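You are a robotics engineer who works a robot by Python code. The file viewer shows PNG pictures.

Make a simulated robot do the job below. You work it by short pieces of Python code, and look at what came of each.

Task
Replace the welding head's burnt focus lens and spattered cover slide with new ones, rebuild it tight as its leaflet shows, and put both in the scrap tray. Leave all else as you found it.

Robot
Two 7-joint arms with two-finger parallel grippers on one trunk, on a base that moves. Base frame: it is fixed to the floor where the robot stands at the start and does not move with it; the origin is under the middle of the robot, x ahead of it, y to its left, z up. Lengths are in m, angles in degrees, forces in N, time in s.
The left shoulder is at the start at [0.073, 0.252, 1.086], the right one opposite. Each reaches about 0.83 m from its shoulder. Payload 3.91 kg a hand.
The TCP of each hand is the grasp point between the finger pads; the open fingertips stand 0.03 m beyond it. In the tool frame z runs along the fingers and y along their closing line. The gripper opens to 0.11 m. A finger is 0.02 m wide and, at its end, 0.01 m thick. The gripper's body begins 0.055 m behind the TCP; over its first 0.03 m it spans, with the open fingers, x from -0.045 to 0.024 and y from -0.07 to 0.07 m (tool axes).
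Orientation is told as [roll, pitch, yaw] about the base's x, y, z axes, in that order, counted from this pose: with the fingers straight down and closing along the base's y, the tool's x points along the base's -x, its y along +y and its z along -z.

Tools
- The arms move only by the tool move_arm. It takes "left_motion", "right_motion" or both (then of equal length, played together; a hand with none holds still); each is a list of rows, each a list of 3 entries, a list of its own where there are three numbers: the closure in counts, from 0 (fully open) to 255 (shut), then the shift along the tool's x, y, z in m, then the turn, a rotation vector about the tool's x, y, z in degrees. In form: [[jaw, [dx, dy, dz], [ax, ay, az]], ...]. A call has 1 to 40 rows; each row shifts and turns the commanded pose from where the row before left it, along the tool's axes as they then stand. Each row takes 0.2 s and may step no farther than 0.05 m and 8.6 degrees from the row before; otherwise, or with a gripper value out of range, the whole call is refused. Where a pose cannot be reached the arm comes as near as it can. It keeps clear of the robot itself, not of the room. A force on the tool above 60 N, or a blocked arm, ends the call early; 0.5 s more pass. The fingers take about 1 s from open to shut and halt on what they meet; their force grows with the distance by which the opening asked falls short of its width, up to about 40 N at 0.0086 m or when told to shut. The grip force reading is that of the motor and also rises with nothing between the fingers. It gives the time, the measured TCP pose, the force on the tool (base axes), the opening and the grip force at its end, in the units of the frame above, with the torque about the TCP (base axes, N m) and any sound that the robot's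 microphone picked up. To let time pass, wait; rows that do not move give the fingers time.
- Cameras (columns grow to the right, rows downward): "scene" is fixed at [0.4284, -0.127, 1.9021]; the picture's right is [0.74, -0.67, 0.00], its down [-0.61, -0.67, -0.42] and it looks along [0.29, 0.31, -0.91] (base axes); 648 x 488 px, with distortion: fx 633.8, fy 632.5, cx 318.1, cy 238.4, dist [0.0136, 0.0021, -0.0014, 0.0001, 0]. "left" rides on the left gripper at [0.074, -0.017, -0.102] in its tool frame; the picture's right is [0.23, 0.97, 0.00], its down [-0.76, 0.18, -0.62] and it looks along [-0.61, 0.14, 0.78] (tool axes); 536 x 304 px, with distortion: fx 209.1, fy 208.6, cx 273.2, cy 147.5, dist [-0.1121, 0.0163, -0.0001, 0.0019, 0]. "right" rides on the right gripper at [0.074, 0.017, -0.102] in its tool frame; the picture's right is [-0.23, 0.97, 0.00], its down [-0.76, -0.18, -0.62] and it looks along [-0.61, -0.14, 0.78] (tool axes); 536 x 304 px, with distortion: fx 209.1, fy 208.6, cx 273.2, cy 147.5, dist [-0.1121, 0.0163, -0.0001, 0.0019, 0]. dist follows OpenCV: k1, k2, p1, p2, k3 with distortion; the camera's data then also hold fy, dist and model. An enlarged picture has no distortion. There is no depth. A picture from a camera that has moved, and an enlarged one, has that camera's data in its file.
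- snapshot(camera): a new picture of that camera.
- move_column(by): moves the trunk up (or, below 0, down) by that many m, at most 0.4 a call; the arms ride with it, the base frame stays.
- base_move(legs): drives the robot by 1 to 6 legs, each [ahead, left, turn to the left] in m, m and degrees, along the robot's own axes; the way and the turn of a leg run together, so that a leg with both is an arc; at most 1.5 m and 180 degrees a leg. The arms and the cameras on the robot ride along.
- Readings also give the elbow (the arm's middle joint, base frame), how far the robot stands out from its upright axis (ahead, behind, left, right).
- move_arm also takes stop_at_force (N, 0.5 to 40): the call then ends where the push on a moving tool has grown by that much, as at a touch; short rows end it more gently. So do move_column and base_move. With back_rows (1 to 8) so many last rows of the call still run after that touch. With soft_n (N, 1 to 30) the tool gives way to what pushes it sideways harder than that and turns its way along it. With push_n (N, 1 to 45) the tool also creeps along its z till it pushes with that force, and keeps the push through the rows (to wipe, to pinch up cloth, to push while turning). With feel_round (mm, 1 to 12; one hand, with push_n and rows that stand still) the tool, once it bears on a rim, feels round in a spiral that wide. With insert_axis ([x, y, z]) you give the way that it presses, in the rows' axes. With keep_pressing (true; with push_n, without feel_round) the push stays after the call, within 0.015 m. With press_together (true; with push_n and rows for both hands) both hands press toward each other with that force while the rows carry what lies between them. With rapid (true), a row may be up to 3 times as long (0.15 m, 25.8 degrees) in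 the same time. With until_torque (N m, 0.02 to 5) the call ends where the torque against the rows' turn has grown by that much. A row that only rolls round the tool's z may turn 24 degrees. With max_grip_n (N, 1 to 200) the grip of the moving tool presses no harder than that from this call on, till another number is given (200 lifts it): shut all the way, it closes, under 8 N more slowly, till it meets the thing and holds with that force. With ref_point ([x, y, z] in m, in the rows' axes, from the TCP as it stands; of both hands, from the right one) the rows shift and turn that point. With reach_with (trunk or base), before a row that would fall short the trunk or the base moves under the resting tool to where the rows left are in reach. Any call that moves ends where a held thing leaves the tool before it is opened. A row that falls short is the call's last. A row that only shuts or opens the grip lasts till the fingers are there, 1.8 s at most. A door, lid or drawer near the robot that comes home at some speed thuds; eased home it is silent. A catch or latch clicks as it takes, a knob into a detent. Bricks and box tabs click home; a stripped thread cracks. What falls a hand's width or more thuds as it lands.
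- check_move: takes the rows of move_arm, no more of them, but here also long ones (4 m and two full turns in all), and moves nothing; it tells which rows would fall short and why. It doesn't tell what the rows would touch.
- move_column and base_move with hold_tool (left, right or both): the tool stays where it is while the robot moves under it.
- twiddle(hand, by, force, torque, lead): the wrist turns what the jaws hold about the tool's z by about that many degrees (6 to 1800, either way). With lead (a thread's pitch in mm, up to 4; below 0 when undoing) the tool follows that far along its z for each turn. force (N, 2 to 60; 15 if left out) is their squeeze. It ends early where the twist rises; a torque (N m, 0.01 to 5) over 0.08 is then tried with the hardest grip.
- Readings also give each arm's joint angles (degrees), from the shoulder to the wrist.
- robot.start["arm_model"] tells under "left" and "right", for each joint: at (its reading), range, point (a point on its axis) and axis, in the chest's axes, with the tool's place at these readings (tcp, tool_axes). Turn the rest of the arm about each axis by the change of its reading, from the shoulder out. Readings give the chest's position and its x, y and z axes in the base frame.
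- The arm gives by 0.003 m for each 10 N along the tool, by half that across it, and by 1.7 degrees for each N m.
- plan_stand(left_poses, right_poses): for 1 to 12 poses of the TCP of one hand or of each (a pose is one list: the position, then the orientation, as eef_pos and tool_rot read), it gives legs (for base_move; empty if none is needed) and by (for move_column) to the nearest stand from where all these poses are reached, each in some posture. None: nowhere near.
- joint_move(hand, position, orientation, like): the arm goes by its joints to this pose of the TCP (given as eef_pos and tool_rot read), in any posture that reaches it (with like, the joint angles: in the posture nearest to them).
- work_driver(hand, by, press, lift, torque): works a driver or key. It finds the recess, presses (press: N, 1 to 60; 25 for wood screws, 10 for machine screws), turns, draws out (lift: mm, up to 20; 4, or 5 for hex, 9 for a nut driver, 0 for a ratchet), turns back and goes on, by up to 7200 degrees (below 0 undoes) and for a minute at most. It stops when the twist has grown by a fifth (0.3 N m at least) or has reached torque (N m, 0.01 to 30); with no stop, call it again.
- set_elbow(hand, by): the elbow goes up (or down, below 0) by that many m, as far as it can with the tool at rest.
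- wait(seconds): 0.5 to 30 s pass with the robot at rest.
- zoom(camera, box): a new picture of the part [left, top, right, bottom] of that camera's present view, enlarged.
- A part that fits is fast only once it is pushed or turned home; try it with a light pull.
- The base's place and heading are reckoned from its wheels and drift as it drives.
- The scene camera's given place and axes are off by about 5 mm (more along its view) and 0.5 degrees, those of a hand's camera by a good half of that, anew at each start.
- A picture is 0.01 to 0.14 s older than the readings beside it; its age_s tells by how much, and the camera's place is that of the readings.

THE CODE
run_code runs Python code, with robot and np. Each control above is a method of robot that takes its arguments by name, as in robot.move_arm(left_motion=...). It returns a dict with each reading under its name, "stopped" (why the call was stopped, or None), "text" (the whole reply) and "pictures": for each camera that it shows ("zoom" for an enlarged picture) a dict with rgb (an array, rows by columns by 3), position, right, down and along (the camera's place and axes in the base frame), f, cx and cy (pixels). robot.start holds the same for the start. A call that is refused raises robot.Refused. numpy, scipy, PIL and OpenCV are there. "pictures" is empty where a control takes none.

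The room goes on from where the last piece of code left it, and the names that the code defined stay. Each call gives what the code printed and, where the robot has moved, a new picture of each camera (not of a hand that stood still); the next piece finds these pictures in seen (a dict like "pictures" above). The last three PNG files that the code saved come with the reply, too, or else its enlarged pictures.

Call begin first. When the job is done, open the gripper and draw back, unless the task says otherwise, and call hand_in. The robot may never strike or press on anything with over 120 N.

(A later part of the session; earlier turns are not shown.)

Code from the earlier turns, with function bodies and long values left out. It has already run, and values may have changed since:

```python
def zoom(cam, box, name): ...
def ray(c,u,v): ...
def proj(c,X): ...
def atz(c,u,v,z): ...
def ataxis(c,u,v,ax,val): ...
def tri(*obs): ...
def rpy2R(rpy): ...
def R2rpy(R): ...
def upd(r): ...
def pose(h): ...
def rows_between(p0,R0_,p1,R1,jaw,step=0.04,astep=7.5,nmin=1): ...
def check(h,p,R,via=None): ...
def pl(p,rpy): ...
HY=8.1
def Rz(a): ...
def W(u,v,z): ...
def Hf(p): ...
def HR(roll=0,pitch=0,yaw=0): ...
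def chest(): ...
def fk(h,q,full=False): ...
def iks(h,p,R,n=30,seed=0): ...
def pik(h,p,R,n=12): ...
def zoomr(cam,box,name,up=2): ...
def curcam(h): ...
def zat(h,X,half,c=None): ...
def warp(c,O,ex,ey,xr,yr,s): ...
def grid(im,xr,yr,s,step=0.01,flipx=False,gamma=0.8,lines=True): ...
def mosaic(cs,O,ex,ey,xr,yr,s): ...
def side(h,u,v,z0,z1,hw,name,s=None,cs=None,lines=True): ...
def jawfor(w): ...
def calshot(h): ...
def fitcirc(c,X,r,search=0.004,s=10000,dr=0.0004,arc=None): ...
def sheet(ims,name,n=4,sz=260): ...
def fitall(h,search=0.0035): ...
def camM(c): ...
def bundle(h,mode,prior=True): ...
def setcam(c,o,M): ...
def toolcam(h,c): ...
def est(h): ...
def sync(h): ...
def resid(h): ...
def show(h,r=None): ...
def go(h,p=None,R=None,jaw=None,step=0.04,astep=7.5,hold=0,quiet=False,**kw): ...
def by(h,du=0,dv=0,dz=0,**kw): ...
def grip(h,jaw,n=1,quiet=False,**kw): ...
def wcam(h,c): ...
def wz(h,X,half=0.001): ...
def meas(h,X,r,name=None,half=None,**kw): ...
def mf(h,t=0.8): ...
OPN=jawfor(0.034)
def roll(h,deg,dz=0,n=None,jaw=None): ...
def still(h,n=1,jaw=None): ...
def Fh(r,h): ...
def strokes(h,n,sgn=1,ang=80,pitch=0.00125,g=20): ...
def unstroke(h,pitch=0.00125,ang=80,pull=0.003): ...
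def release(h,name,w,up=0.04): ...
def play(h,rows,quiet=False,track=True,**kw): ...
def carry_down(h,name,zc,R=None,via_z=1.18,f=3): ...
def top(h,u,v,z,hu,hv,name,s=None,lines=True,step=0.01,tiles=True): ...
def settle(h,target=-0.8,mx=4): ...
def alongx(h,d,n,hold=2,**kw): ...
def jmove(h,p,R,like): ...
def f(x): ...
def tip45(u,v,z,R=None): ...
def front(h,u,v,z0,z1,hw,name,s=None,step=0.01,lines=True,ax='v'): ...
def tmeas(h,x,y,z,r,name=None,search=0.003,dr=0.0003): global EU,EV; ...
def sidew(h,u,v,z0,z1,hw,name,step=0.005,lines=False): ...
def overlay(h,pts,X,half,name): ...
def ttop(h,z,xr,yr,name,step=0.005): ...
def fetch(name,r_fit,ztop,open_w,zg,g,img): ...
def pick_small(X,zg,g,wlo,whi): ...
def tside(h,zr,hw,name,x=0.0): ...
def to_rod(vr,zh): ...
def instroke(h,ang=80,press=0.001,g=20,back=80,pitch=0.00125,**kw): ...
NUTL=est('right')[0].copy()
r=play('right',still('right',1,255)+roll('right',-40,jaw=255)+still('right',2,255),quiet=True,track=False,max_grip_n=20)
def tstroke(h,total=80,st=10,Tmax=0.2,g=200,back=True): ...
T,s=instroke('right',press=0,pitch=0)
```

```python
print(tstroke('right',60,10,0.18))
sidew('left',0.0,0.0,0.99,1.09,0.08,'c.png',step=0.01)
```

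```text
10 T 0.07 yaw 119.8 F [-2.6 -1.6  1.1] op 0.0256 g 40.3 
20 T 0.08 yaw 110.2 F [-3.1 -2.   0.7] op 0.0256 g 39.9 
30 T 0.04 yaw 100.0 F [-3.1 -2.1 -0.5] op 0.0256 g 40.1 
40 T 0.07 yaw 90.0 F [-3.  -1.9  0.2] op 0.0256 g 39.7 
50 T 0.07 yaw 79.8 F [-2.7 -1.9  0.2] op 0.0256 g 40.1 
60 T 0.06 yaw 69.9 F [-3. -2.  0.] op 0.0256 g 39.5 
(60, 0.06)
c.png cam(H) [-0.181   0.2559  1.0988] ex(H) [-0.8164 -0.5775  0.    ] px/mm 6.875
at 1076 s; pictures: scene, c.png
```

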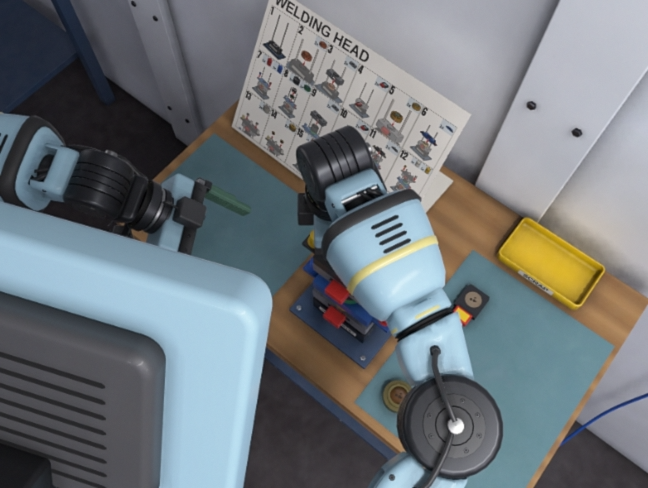

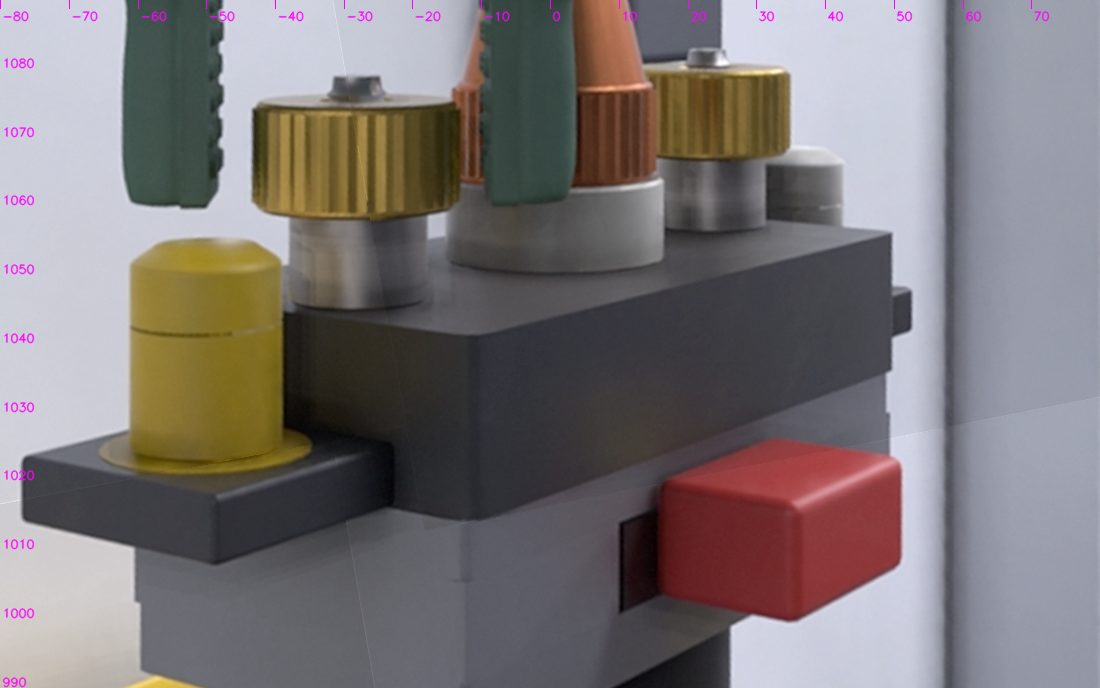

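```python
def cross(v):
    h='right'
    go(h,None,HR(0,0,90),jaw=OPN,astep=8,quiet=True)
    p=Hf(est(h)[0])
    go(h,W(0,p[1],1.166),HR(0,0,90),step=0.02,quiet=True)
    go(h,W(0,v,1.166),HR(0,0,90),step=0.025,quiet=True)
    go(h,W(0,v,1.125),HR(0,0,90),step=0.015,hold=1,quiet=True)
    r=go(h,W(0,v,1.0955),HR(0,0,90),step=0.008,hold=1,quiet=True)
    if r['stopped']: show(h,r); return False
    play(h,roll(h,40,jaw=OPN)); return True
if cross(-0.0445): print(tstroke('right',80,10,0.2))
sidew('left',0.0,0.0,0.99,1.09,0.08,'c.png',step=0.01)
```

```text
R t 1082.4 H [   0.4  -44.6 1096.6] est [  -0.   -44.2 1095.8] rot [ -0.1   0.  129.9] F [ 0.  -0.6  0.8] T [-0.02  0.01 -0.01] op 0.0336 g 0.0 stop None
10 T 0.04 yaw 119.9 F [0.3 0.1 0.1] op 0.0254 g 40.2 
20 T 0.05 yaw 110.0 F [ 0.5 -0.2 -0.3] op 0.0254 g 40.0 
30 T 0.04 yaw 99.9 F [0.1 0.2 0.1] op 0.0254 g 40.2 
40 T 0.08 yaw 90.0 F [1.2 0.9 0.1] op 0.0254 g 40.1 
50 T 0.04 yaw 80.0 F [2.8 1.6 0.1] op 0.0254 g 40.0 
60 T 0.09 yaw 69.9 F [1.7 1.3 0.8] op 0.0254 g 39.8 
70 T 0.06 yaw 60.3 F [ 0.5 -0.1  0.2] op 0.0254 g 39.9 
80 T 0.06 yaw 50.1 F [-0.3  0.1  0. ] op 0.0254 g 39.5 
(80, 0.06)
c.png cam(H) [-0.181   0.2559  1.0988] ex(H) [-0.8164 -0.5775  0.    ] px/mm 6.875
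at 1092 s; pictures: scene, right, c.png
```

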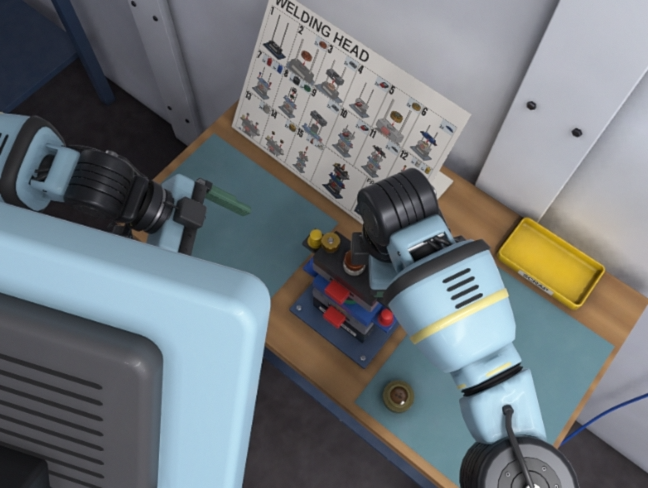

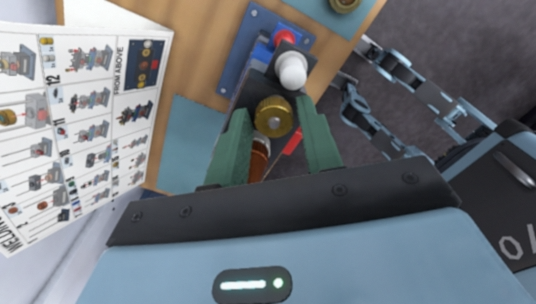

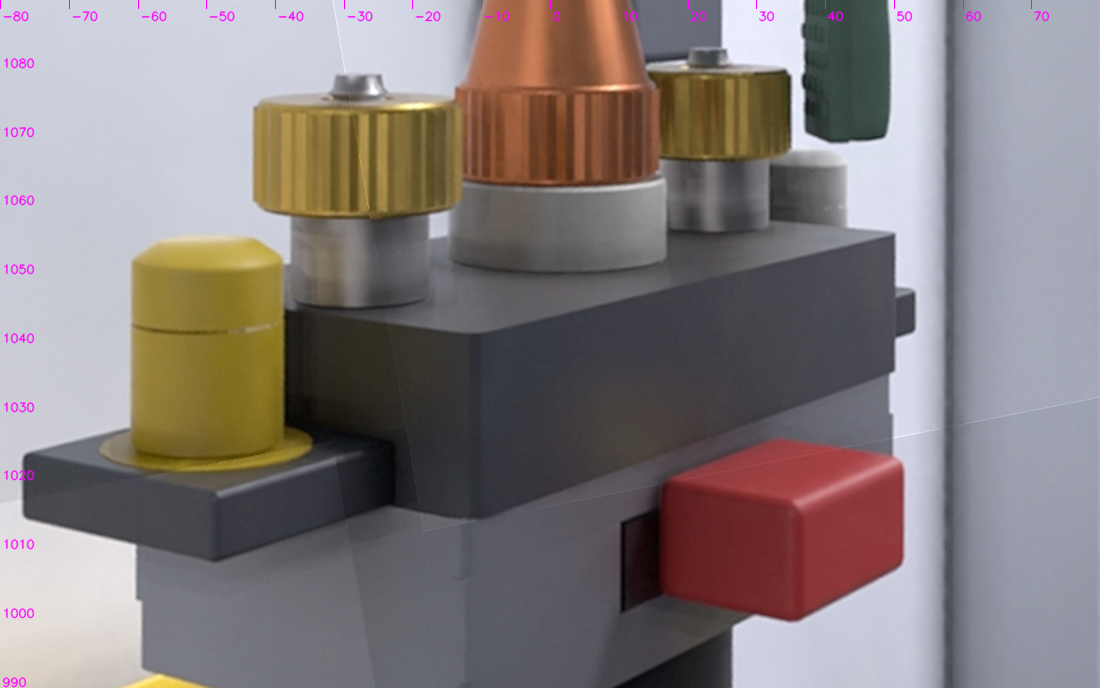

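```python
print(tstroke('right',60,10,0.2))
sidew('left',0.0,-0.0445,1.05,1.09,0.025,'a.png',step=0.002)
sidew('left',0.0,0.0442,1.05,1.09,0.025,'b.png',step=0.002)
sidew('left',0.0,0.0,0.99,1.09,0.08,'c.png',step=0.01)
```

```text
10 T 0.06 yaw 119.9 F [-0.1  0.1  0.8] op 0.0258 g 40.3 
20 T 0.08 yaw 110.1 F [ 0.2 -0.2 -0.1] op 0.0258 g 40.4 
30 T 0.09 yaw 100.0 F [ 0.1 -0.   0.2] op 0.0258 g 40.3 
40 T 0.08 yaw 89.8 F [-0.1  0.2  0.1] op 0.0258 g 40.0 
50 T 0.06 yaw 80.0 F [-0.  -0.1  0.3] op 0.0258 g 40.0 
60 T 0.07 yaw 69.9 F [ 0.  -0.1  0.2] op 0.0258 g 40.0 
(60, 0.07)
a.png cam(H) [-0.181   0.2559  1.0988] ex(H) [-0.8565 -0.5161  0.    ] px/mm 19.999999999999982
b.png cam(H) [-0.181   0.2559  1.0988] ex(H) [-0.76   -0.6499  0.    ] px/mm 19.999999999999982
c.png cam(H) [-0.181   0.2559  1.0988] ex(H) [-0.8164 -0.5775  0.    ] px/mm 6.875
at 1100 s; pictures: scene, a.png, b.png, c.png
```

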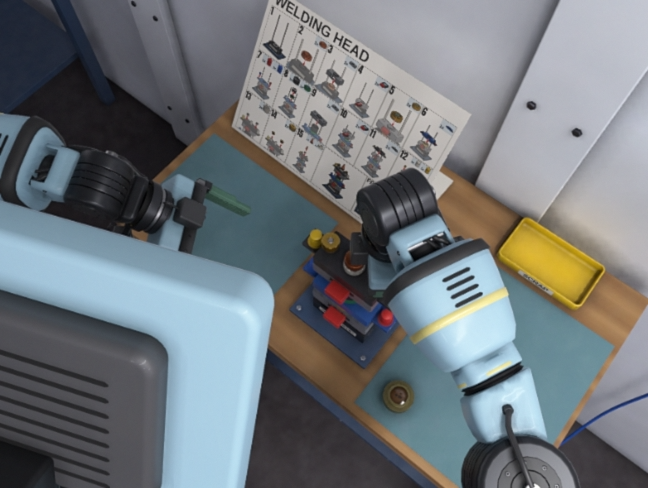

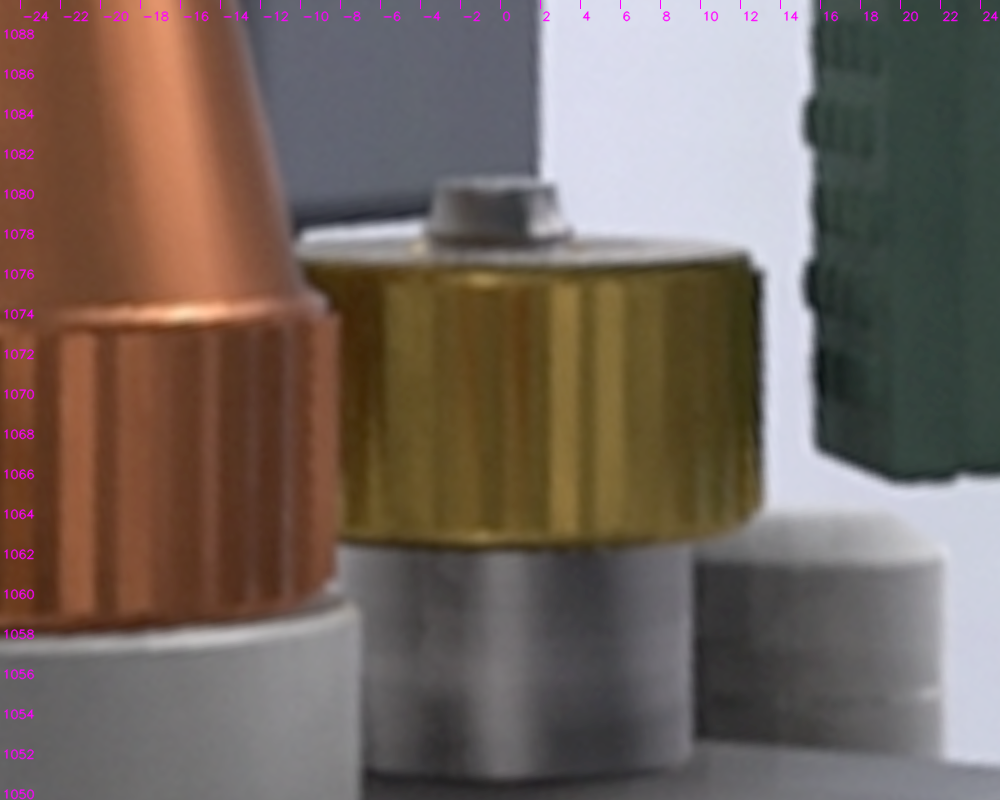

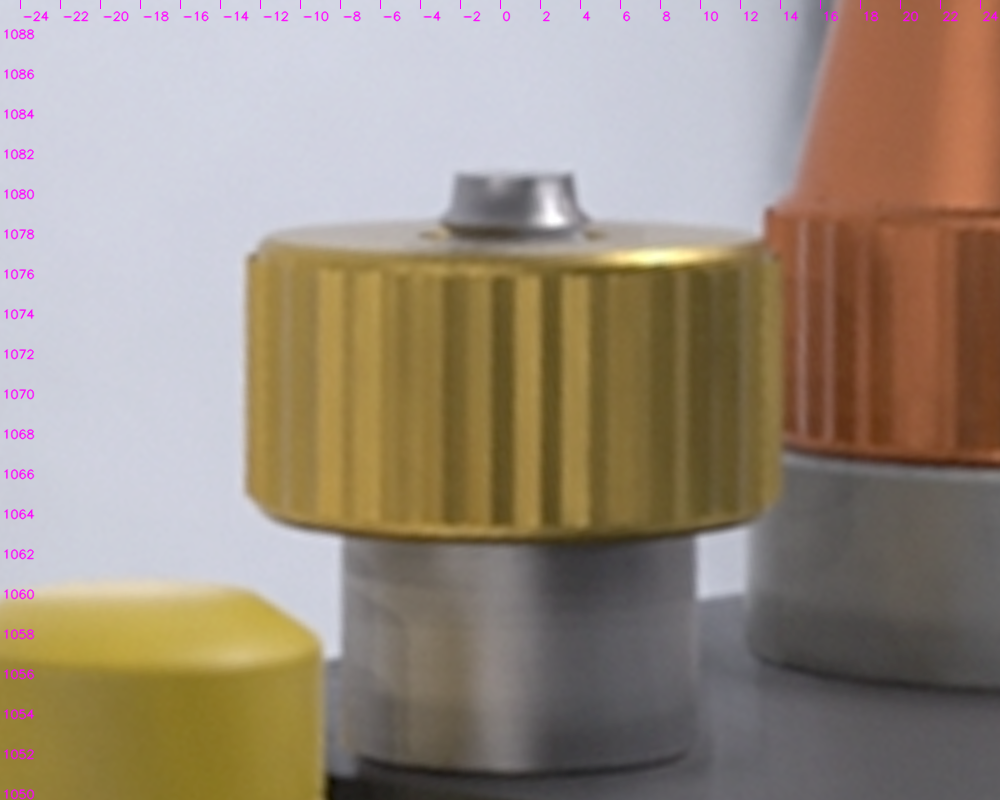

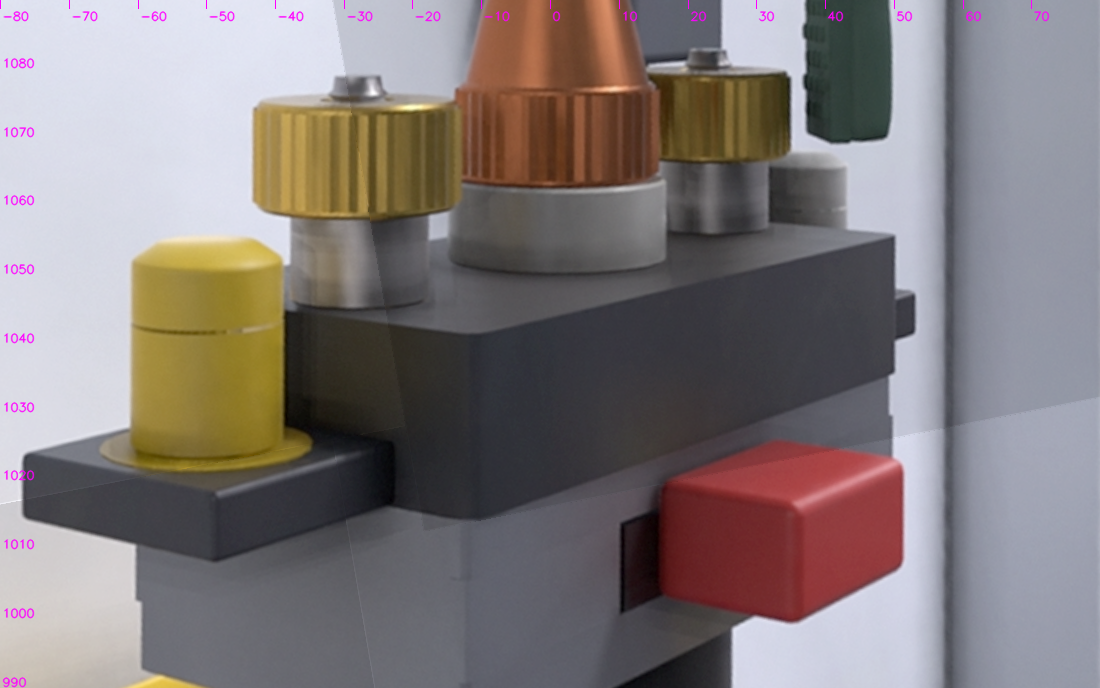

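```python
import os,glob,time
print(sorted([(f,int(time.time()-os.path.getmtime(f))) for f in glob.glob('*.png')],key=lambda x:x[1]))
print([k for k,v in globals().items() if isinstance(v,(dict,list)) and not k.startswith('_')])
cs_a=sidew('left',0.0,0.0,0.93,1.09,0.08,'c.png',step=0.01)
cs_b=sidew('left',0.0,0.0,0.82,0.98,0.10,'b.png',step=0.01)
```

```text
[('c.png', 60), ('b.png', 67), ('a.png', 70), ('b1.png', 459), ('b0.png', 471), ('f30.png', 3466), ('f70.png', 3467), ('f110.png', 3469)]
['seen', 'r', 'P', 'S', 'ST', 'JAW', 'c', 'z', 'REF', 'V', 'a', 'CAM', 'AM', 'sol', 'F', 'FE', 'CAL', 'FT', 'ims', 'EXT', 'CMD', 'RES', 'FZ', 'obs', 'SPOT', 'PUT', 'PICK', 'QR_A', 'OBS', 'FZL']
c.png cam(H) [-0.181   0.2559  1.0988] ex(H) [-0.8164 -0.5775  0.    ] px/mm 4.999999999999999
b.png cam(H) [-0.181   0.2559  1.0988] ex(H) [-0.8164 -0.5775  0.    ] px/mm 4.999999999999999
at 1100 s; pictures: c.png, b.png
```

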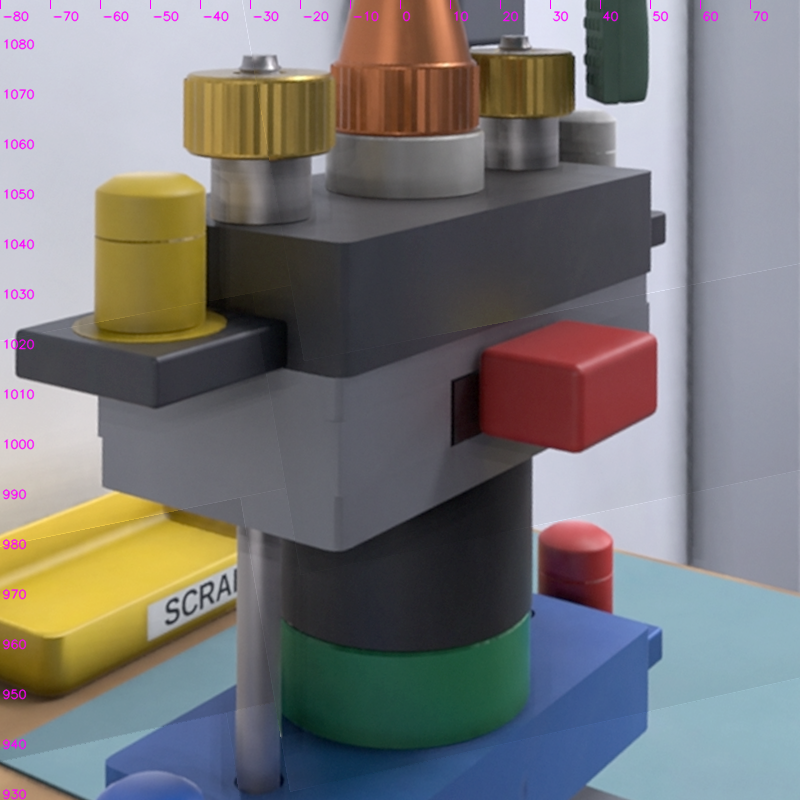

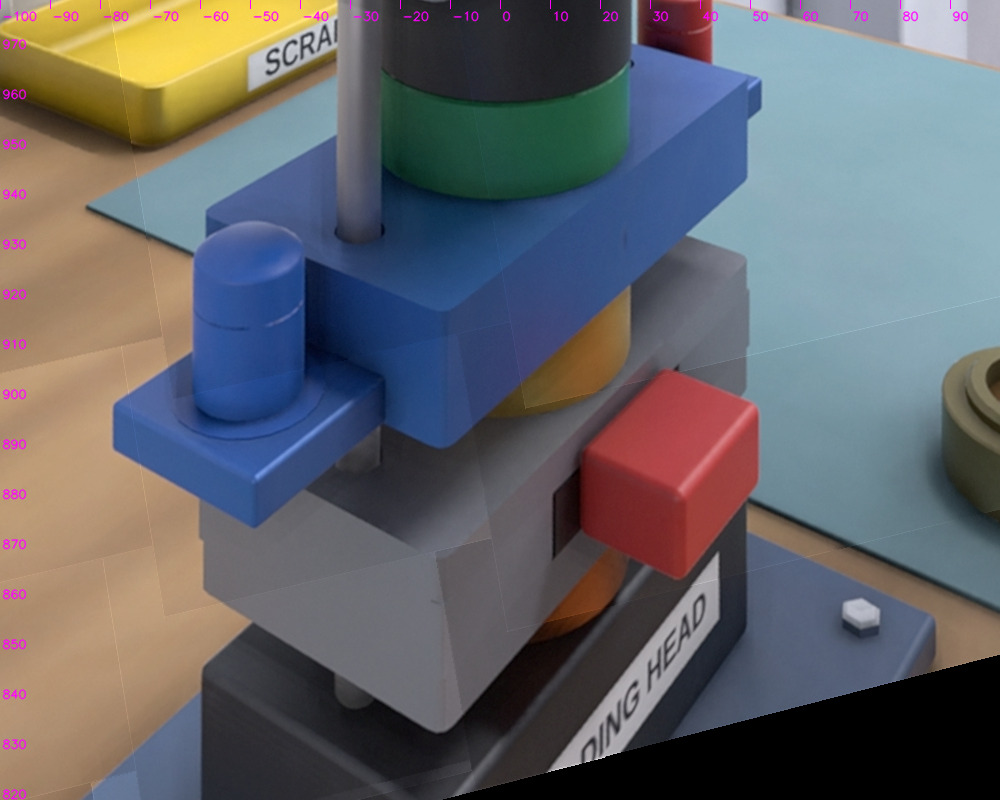

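```python
if cross(0.0440): print(tstroke('right',80,10,0.2))
sidew('left',0.0,-0.0445,1.05,1.09,0.025,'a.png',step=0.002)
sidew('left',0.0,0.0442,1.05,1.09,0.025,'b.png',step=0.002)
sidew('left',0.0,0.0,0.93,1.09,0.08,'c.png',step=0.01)
```

```text
R t 1107.7 H [   0.4   44.4 1094.3] est [   0.2   44.1 1095. ] rot [  0.    0.2 130.1] F [-0.1  1.1 -0.2] T [ 0.01 -0.01 -0.05] op 0.0335 g 0.1 stop None
10 T 0.13 yaw 120.2 F [-2.5 -1.9  0.1] op 0.0257 g 39.9 
20 T 0.11 yaw 109.9 F [-2.5 -2.   0.3] op 0.0256 g 39.2 
30 T 0.12 yaw 100.3 F [-2.7 -2.3  0.3] op 0.0252 g 40.2 
40 T 0.16 yaw 90.1 F [-0.   0.6  0.4] op 0.0252 g 40.1 
50 T 0.09 yaw 80.2 F [-1.7  2.   0.1] op 0.0252 g 39.8 
60 T 0.17 yaw 70.2 F [-1.6  1.8  0. ] op 0.0252 g 40.0 
70 T 0.08 yaw 60.0 F [-0.5  0.9 -0.2] op 0.0252 g 39.8 
80 T 0.10 yaw 50.1 F [0.5 0.1 0.1] op 0.0252 g 40.3 
(80, 0.1)
a.png cam(H) [-0.181   0.2559  1.0988] ex(H) [-0.8565 -0.5161  0.    ] px/mm 19.999999999999982
b.png cam(H) [-0.181   0.2559  1.0988] ex(H) [-0.76   -0.6499  0.    ] px/mm 19.999999999999982
c.png cam(H) [-0.181   0.2559  1.0988] ex(H) [-0.8164 -0.5775  0.    ] px/mm 4.999999999999999
at 1118 s; pictures: scene, right, a.png, b.png, c.png
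```

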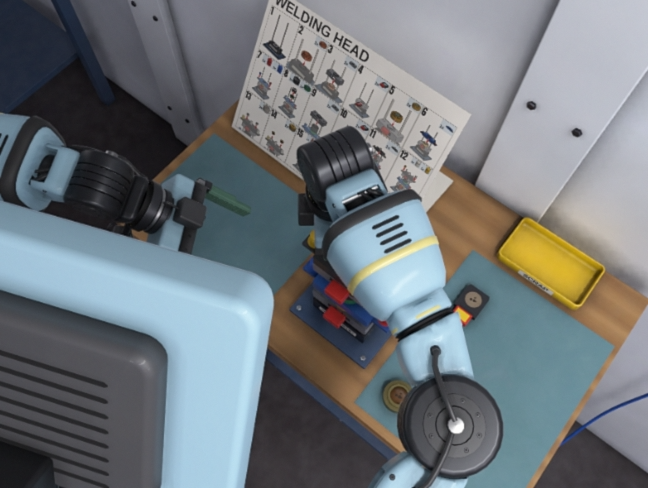

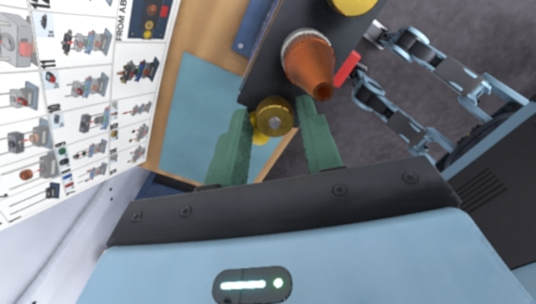

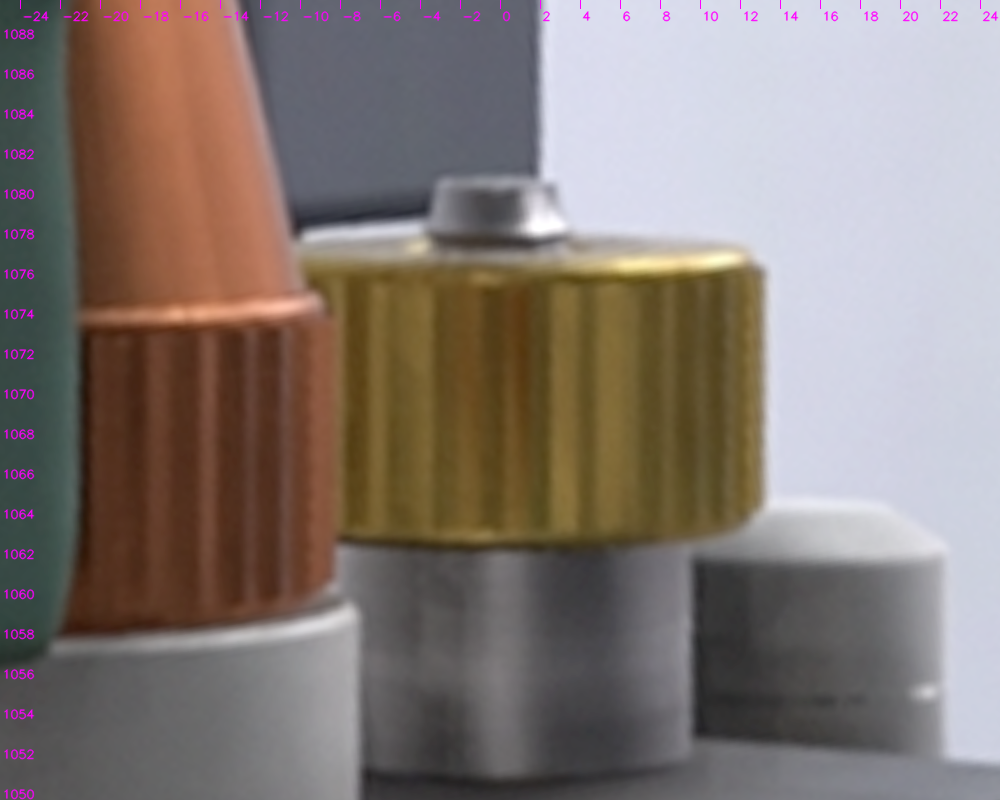

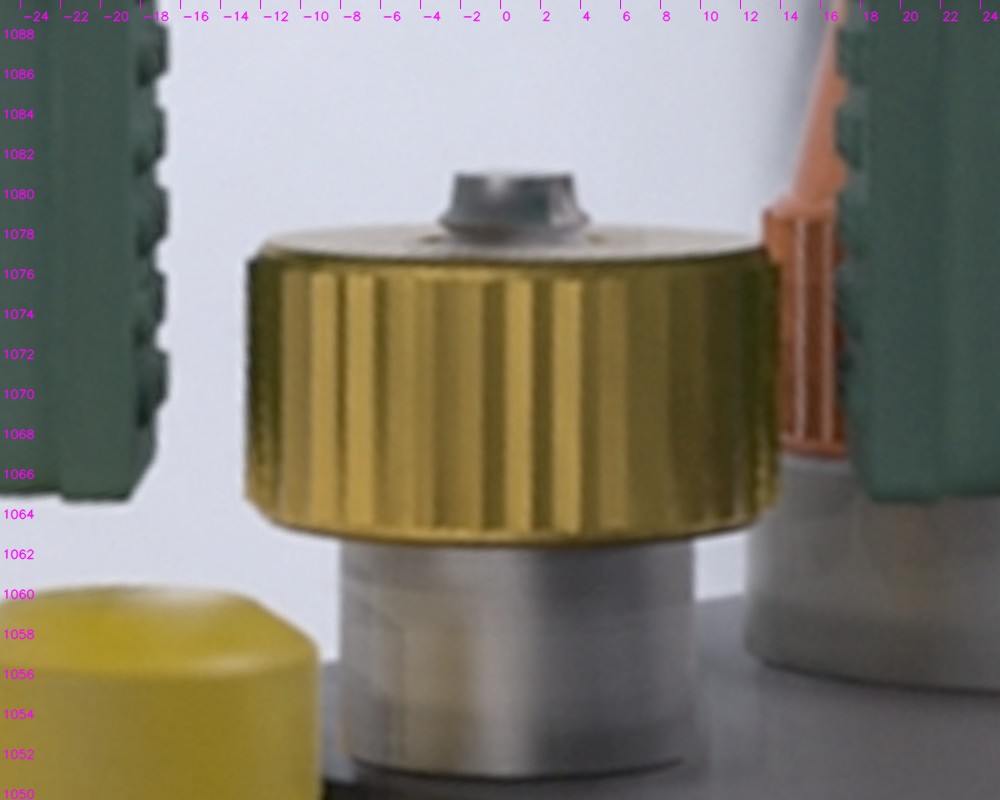

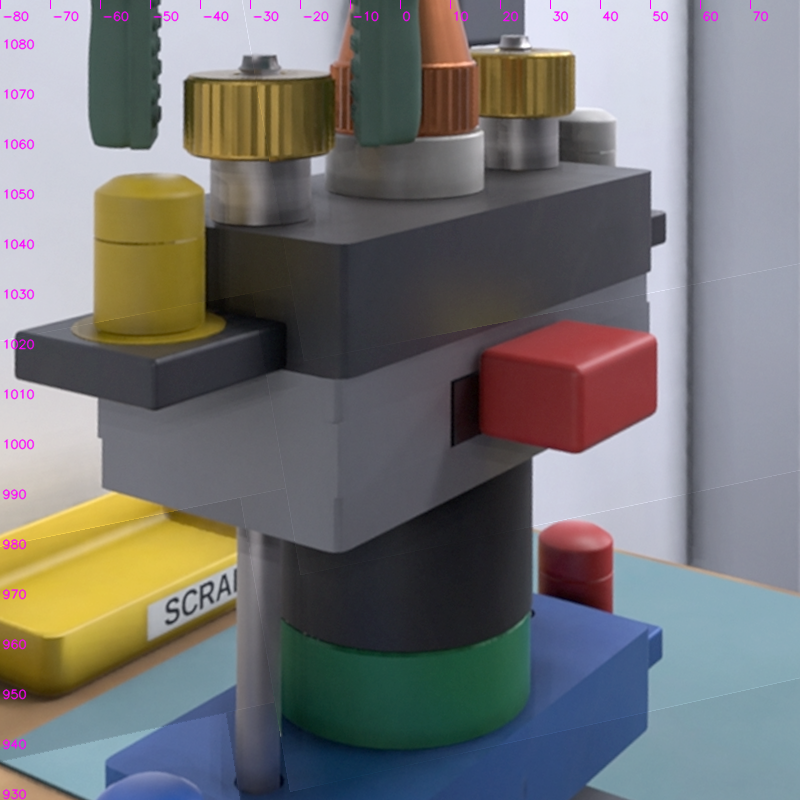

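```python
print(tstroke('right',80,10,0.25))
sidew('left',0.0,0.0442,1.05,1.09,0.025,'b.png',step=0.002)
sidew('left',0.0,0.0,0.93,1.09,0.08,'c.png',step=0.01)
```

```text
10 T 0.15 yaw 120.0 F [-1.2 -1.5  0.2] op 0.0257 g 40.2 
20 T 0.19 yaw 110.3 F [-2.5 -2.3 -0.3] op 0.0257 g 40.0 
30 T 0.14 yaw 100.3 F [-2.6 -2.5  0.2] op 0.0258 g 39.9 
40 T 0.17 yaw 90.3 F [-3.4 -3.4  0.2] op 0.0258 g 40.6 
50 T 0.19 yaw 80.3 F [-3.3 -3.2 -0.6] op 0.0258 g 40.4 
60 T 0.34 yaw 70.8 F [-2.6 -2.   0.2] op 0.0258 g 39.8 
(60, 0.34)
b.png cam(H) [-0.181   0.2559  1.0988] ex(H) [-0.76   -0.6499  0.    ] px/mm 19.999999999999982
c.png cam(H) [-0.181   0.2559  1.0988] ex(H) [-0.8164 -0.5775  0.    ] px/mm 4.999999999999999
at 1125 s; pictures: scene, b.png, c.png
```

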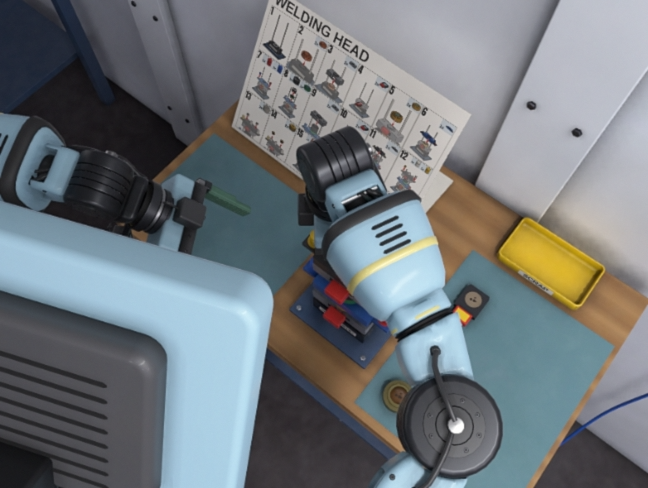

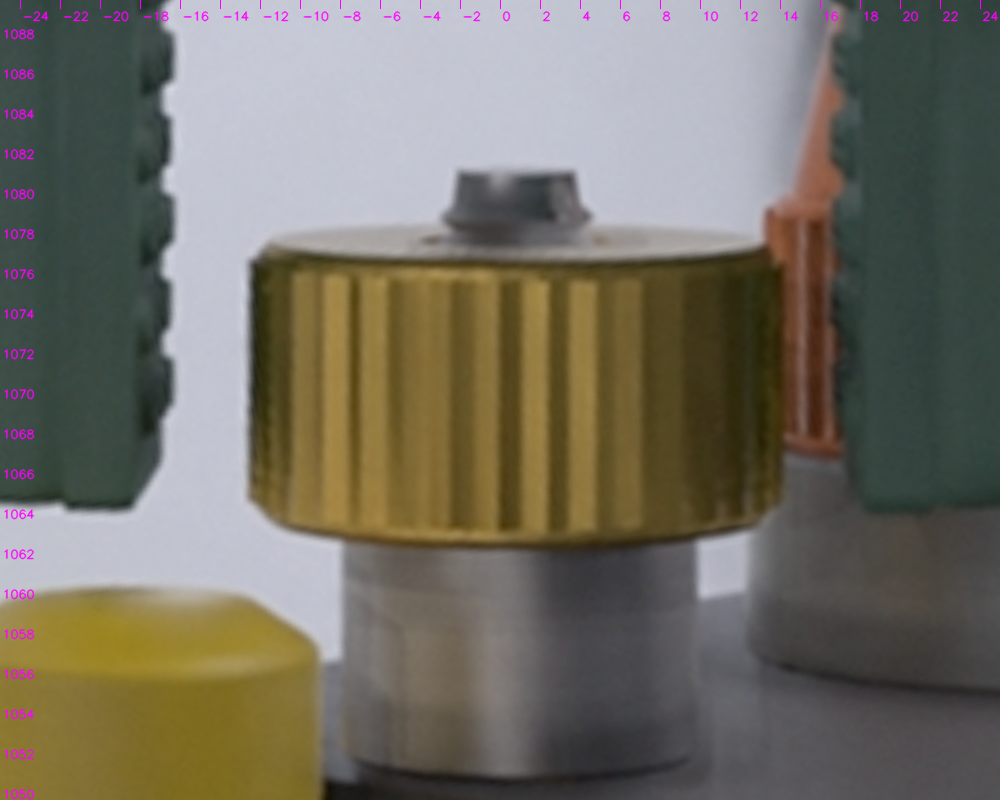

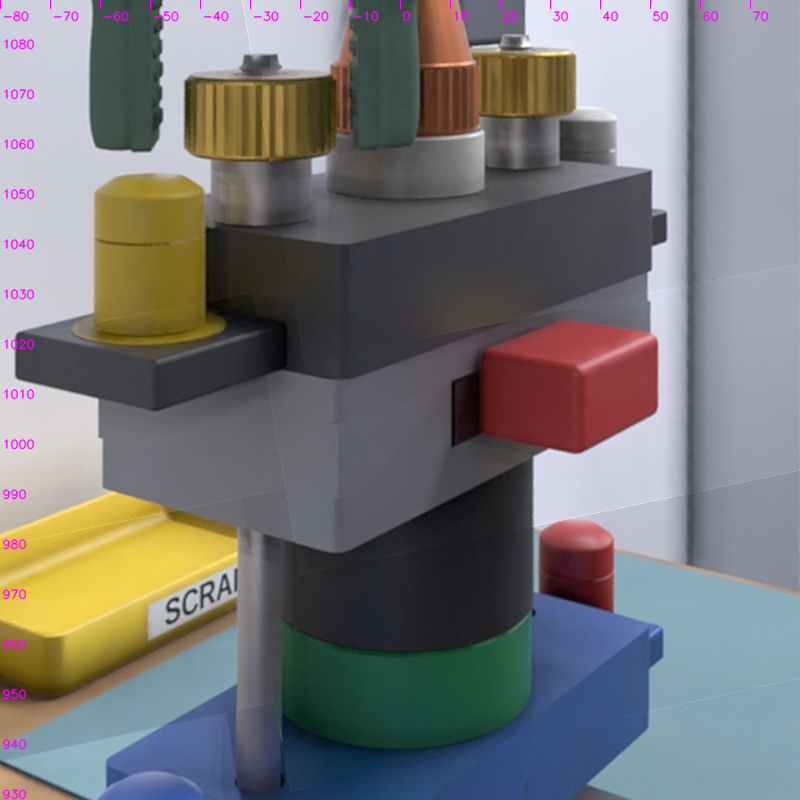

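```python
if cross(-0.0445): print(tstroke('right',80,8,0.3))
sidew('left',0.0,-0.0445,1.05,1.09,0.025,'a.png',step=0.002)
sidew('left',0.0,0.0,0.93,1.09,0.08,'c.png',step=0.01)
```

```text
R t 1132.4 H [   0.1  -44.8 1096.4] est [   0.1  -44.3 1095.8] rot [ -0.1  -0.1 130. ] F [-0.9 -0.6  0. ] T [-0.01  0.04 -0.04] op 0.0342 g 0.1 stop None
8 T 0.15 yaw 122.3 F [ 3.   2.  -0.2] op 0.0258 g 40.5 
16 T 0.20 yaw 114.4 F [2.5 1.5 0.3] op 0.0258 g 40.0 
24 T 0.16 yaw 106.4 F [ 2.8  1.3 -0.1] op 0.0258 g 40.5 
32 T 0.16 yaw 98.4 F [ 2.4  2.1 -0. ] op 0.0258 g 40.3 
40 T 0.17 yaw 90.4 F [2.4 2.2 0. ] op 0.0258 g 40.1 
48 T 0.30 yaw 82.5 F [ 2.4  1.5 -0.2] op 0.0258 g 40.1 
(48, 0.3)
a.png cam(H) [-0.181   0.2559  1.0988] ex(H) [-0.8565 -0.5161  0.    ] px/mm 19.999999999999982
c.png cam(H) [-0.181   0.2559  1.0988] ex(H) [-0.8164 -0.5775  0.    ] px/mm 4.999999999999999
at 1140 s; pictures: scene, right, a.png, c.png
```

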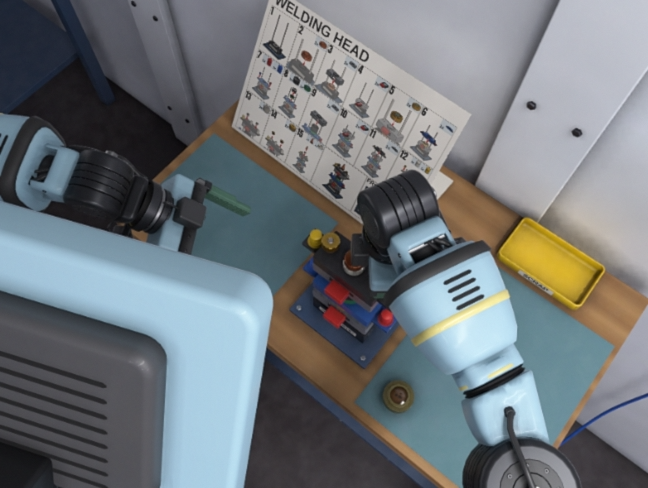

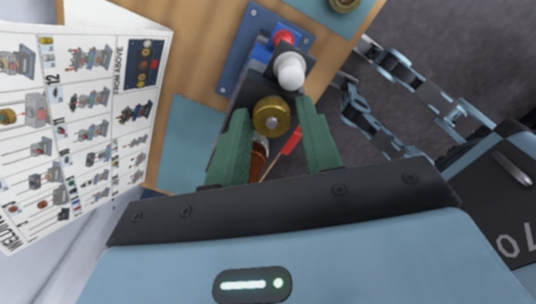

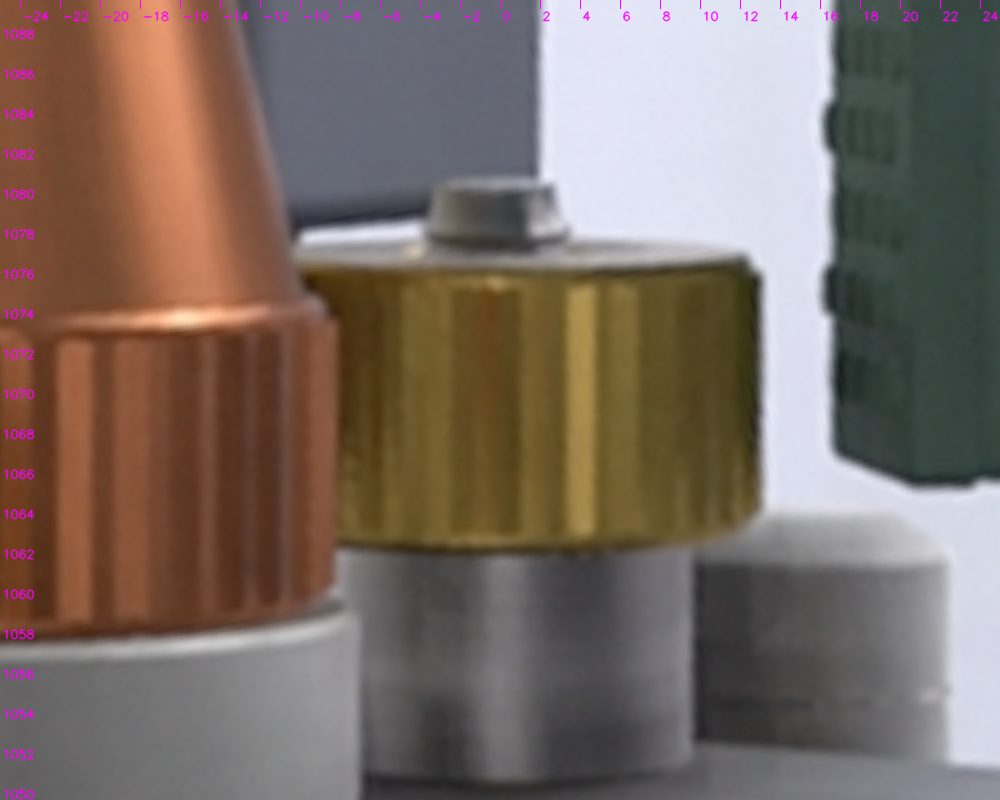

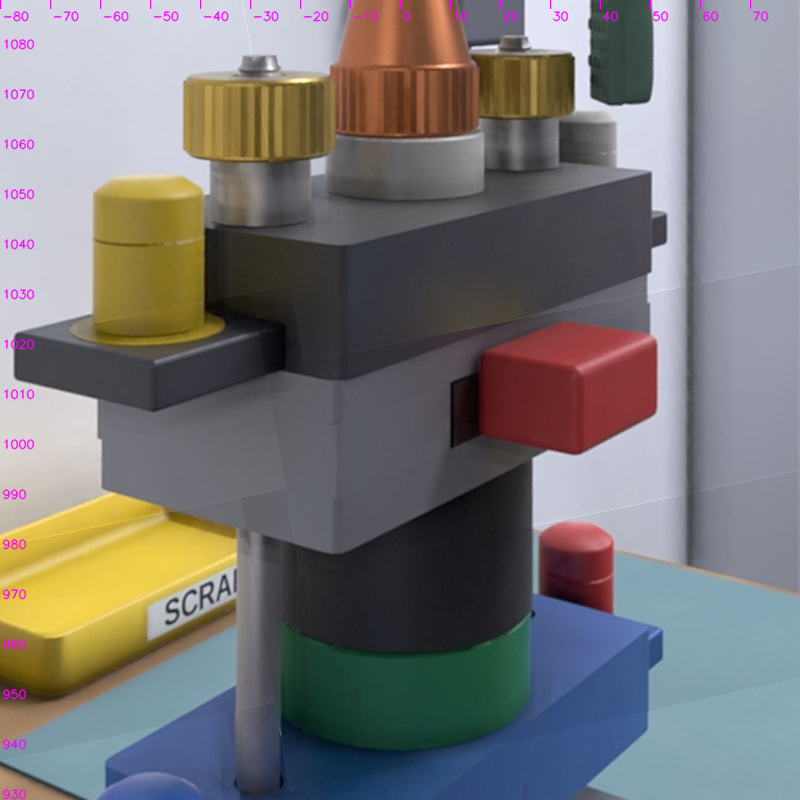

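```python
print(tstroke('right',50,5,0.5))
sidew('left',0.0,-0.0445,1.05,1.09,0.025,'a.png',step=0.002)
```

```text
5 T 0.36 yaw 125.9 F [ 2.1  2.2 -0. ] op 0.0252 g 39.9 
10 T 0.46 yaw 121.0 F [1.9 2.4 0.1] op 0.0258 g 39.4 
15 T 0.34 yaw 115.7 F [ 2.8  1.8 -0.2] op 0.0259 g 40.4 
20 T 0.27 yaw 110.5 F [2.  2.3 0.1] op 0.026 g 39.7 
25 T 0.18 yaw 105.3 F [2.3 1.5 0.1] op 0.0259 g 40.3 
30 T 0.12 yaw 100.1 F [2.1 1.3 0.2] op 0.0253 g 40.4 
35 T 0.36 yaw 95.6 F [2.9 1.2 0.4] op 0.0252 g 40.1 
40 T 0.44 yaw 91.1 F [3.1 1.7 0.3] op 0.0253 g 40.7 
45 T 0.36 yaw 85.5 F [4.  0.7 0.4] op 0.0259 g 40.1 
50 T 0.28 yaw 80.5 F [1.3 0.8 0.1] op 0.026 g 40.7 
(50, 0.28)
a.png cam(H) [-0.181   0.2559  1.0988] ex(H) [-0.8565 -0.5161  0.    ] px/mm 19.999999999999982
at 1152 s; pictures: scene, a.png
```

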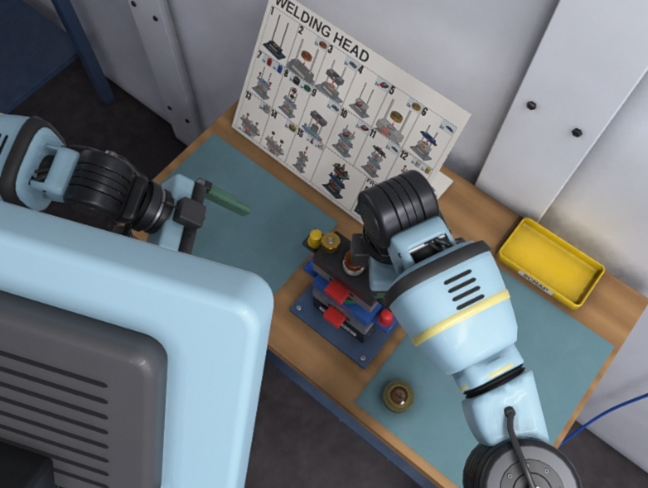

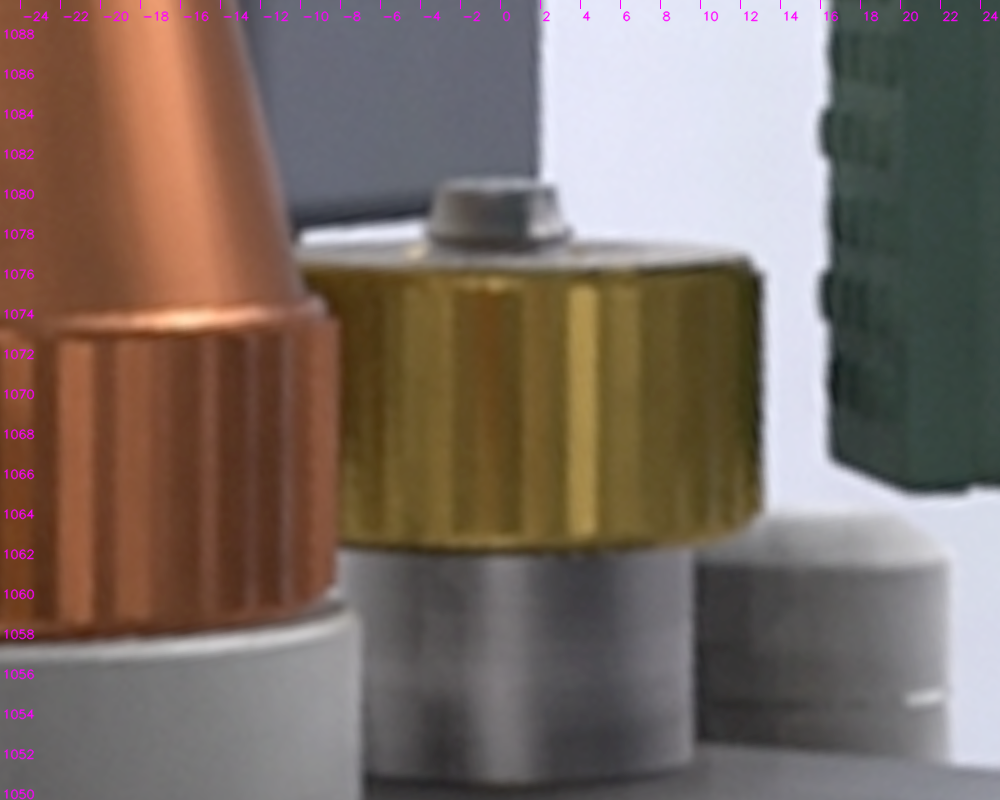

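```python
if cross(0.0440):
    sidew('left',0.0,0.0442,1.05,1.09,0.025,'a.png',step=0.002)
    print(tstroke('right',45,5,0.55))
sidew('left',0.0,0.0442,1.05,1.09,0.025,'b.png',step=0.002)
```

```text
R t 1159.0 H [  -1.3   43.2 1096. ] est [  -0.3   43.9 1095.6] rot [  0.   -0.1 130.1] F [-0.1 -0.1 -0.2] T [ 0.    0.02 -0.01] op 0.0343 g 0.1 stop None
a.png cam(H) [-0.181   0.2559  1.0988] ex(H) [-0.76   -0.6499  0.    ] px/mm 19.999999999999982
5 T 0.27 yaw 125.6 F [ 0.5  0.1 -0.1] op 0.0259 g 40.3 
10 T 0.15 yaw 120.1 F [-0.   0.2 -0. ] op 0.0261 g 39.7 
15 T 0.10 yaw 114.9 F [0.2 0.4 0.2] op 0.0252 g 40.3 
20 T 0.33 yaw 110.7 F [-0.9  0.9  0.2] op 0.0251 g 39.9 
25 T 0.43 yaw 105.7 F [ 0.3 -0.3 -0. ] op 0.0256 g 40.2 
30 T 0.36 yaw 100.5 F [-1.  -0.5  0.3] op 0.0257 g 39.6 
35 T 0.25 yaw 95.2 F [ 0.6  0.1 -0.3] op 0.0258 g 40.1 
40 T 0.19 yaw 90.1 F [ 0.1  0.2 -0.1] op 0.0258 g 39.8 
45 T 0.13 yaw 85.3 F [0.2 0.  0.3] op 0.0257 g 39.9 
(45, 0.13)
b.png cam(H) [-0.181   0.2559  1.0988] ex(H) [-0.76   -0.6499  0.    ] px/mm 19.999999999999982
at 1170 s; pictures: scene, right, a.png, b.png
```

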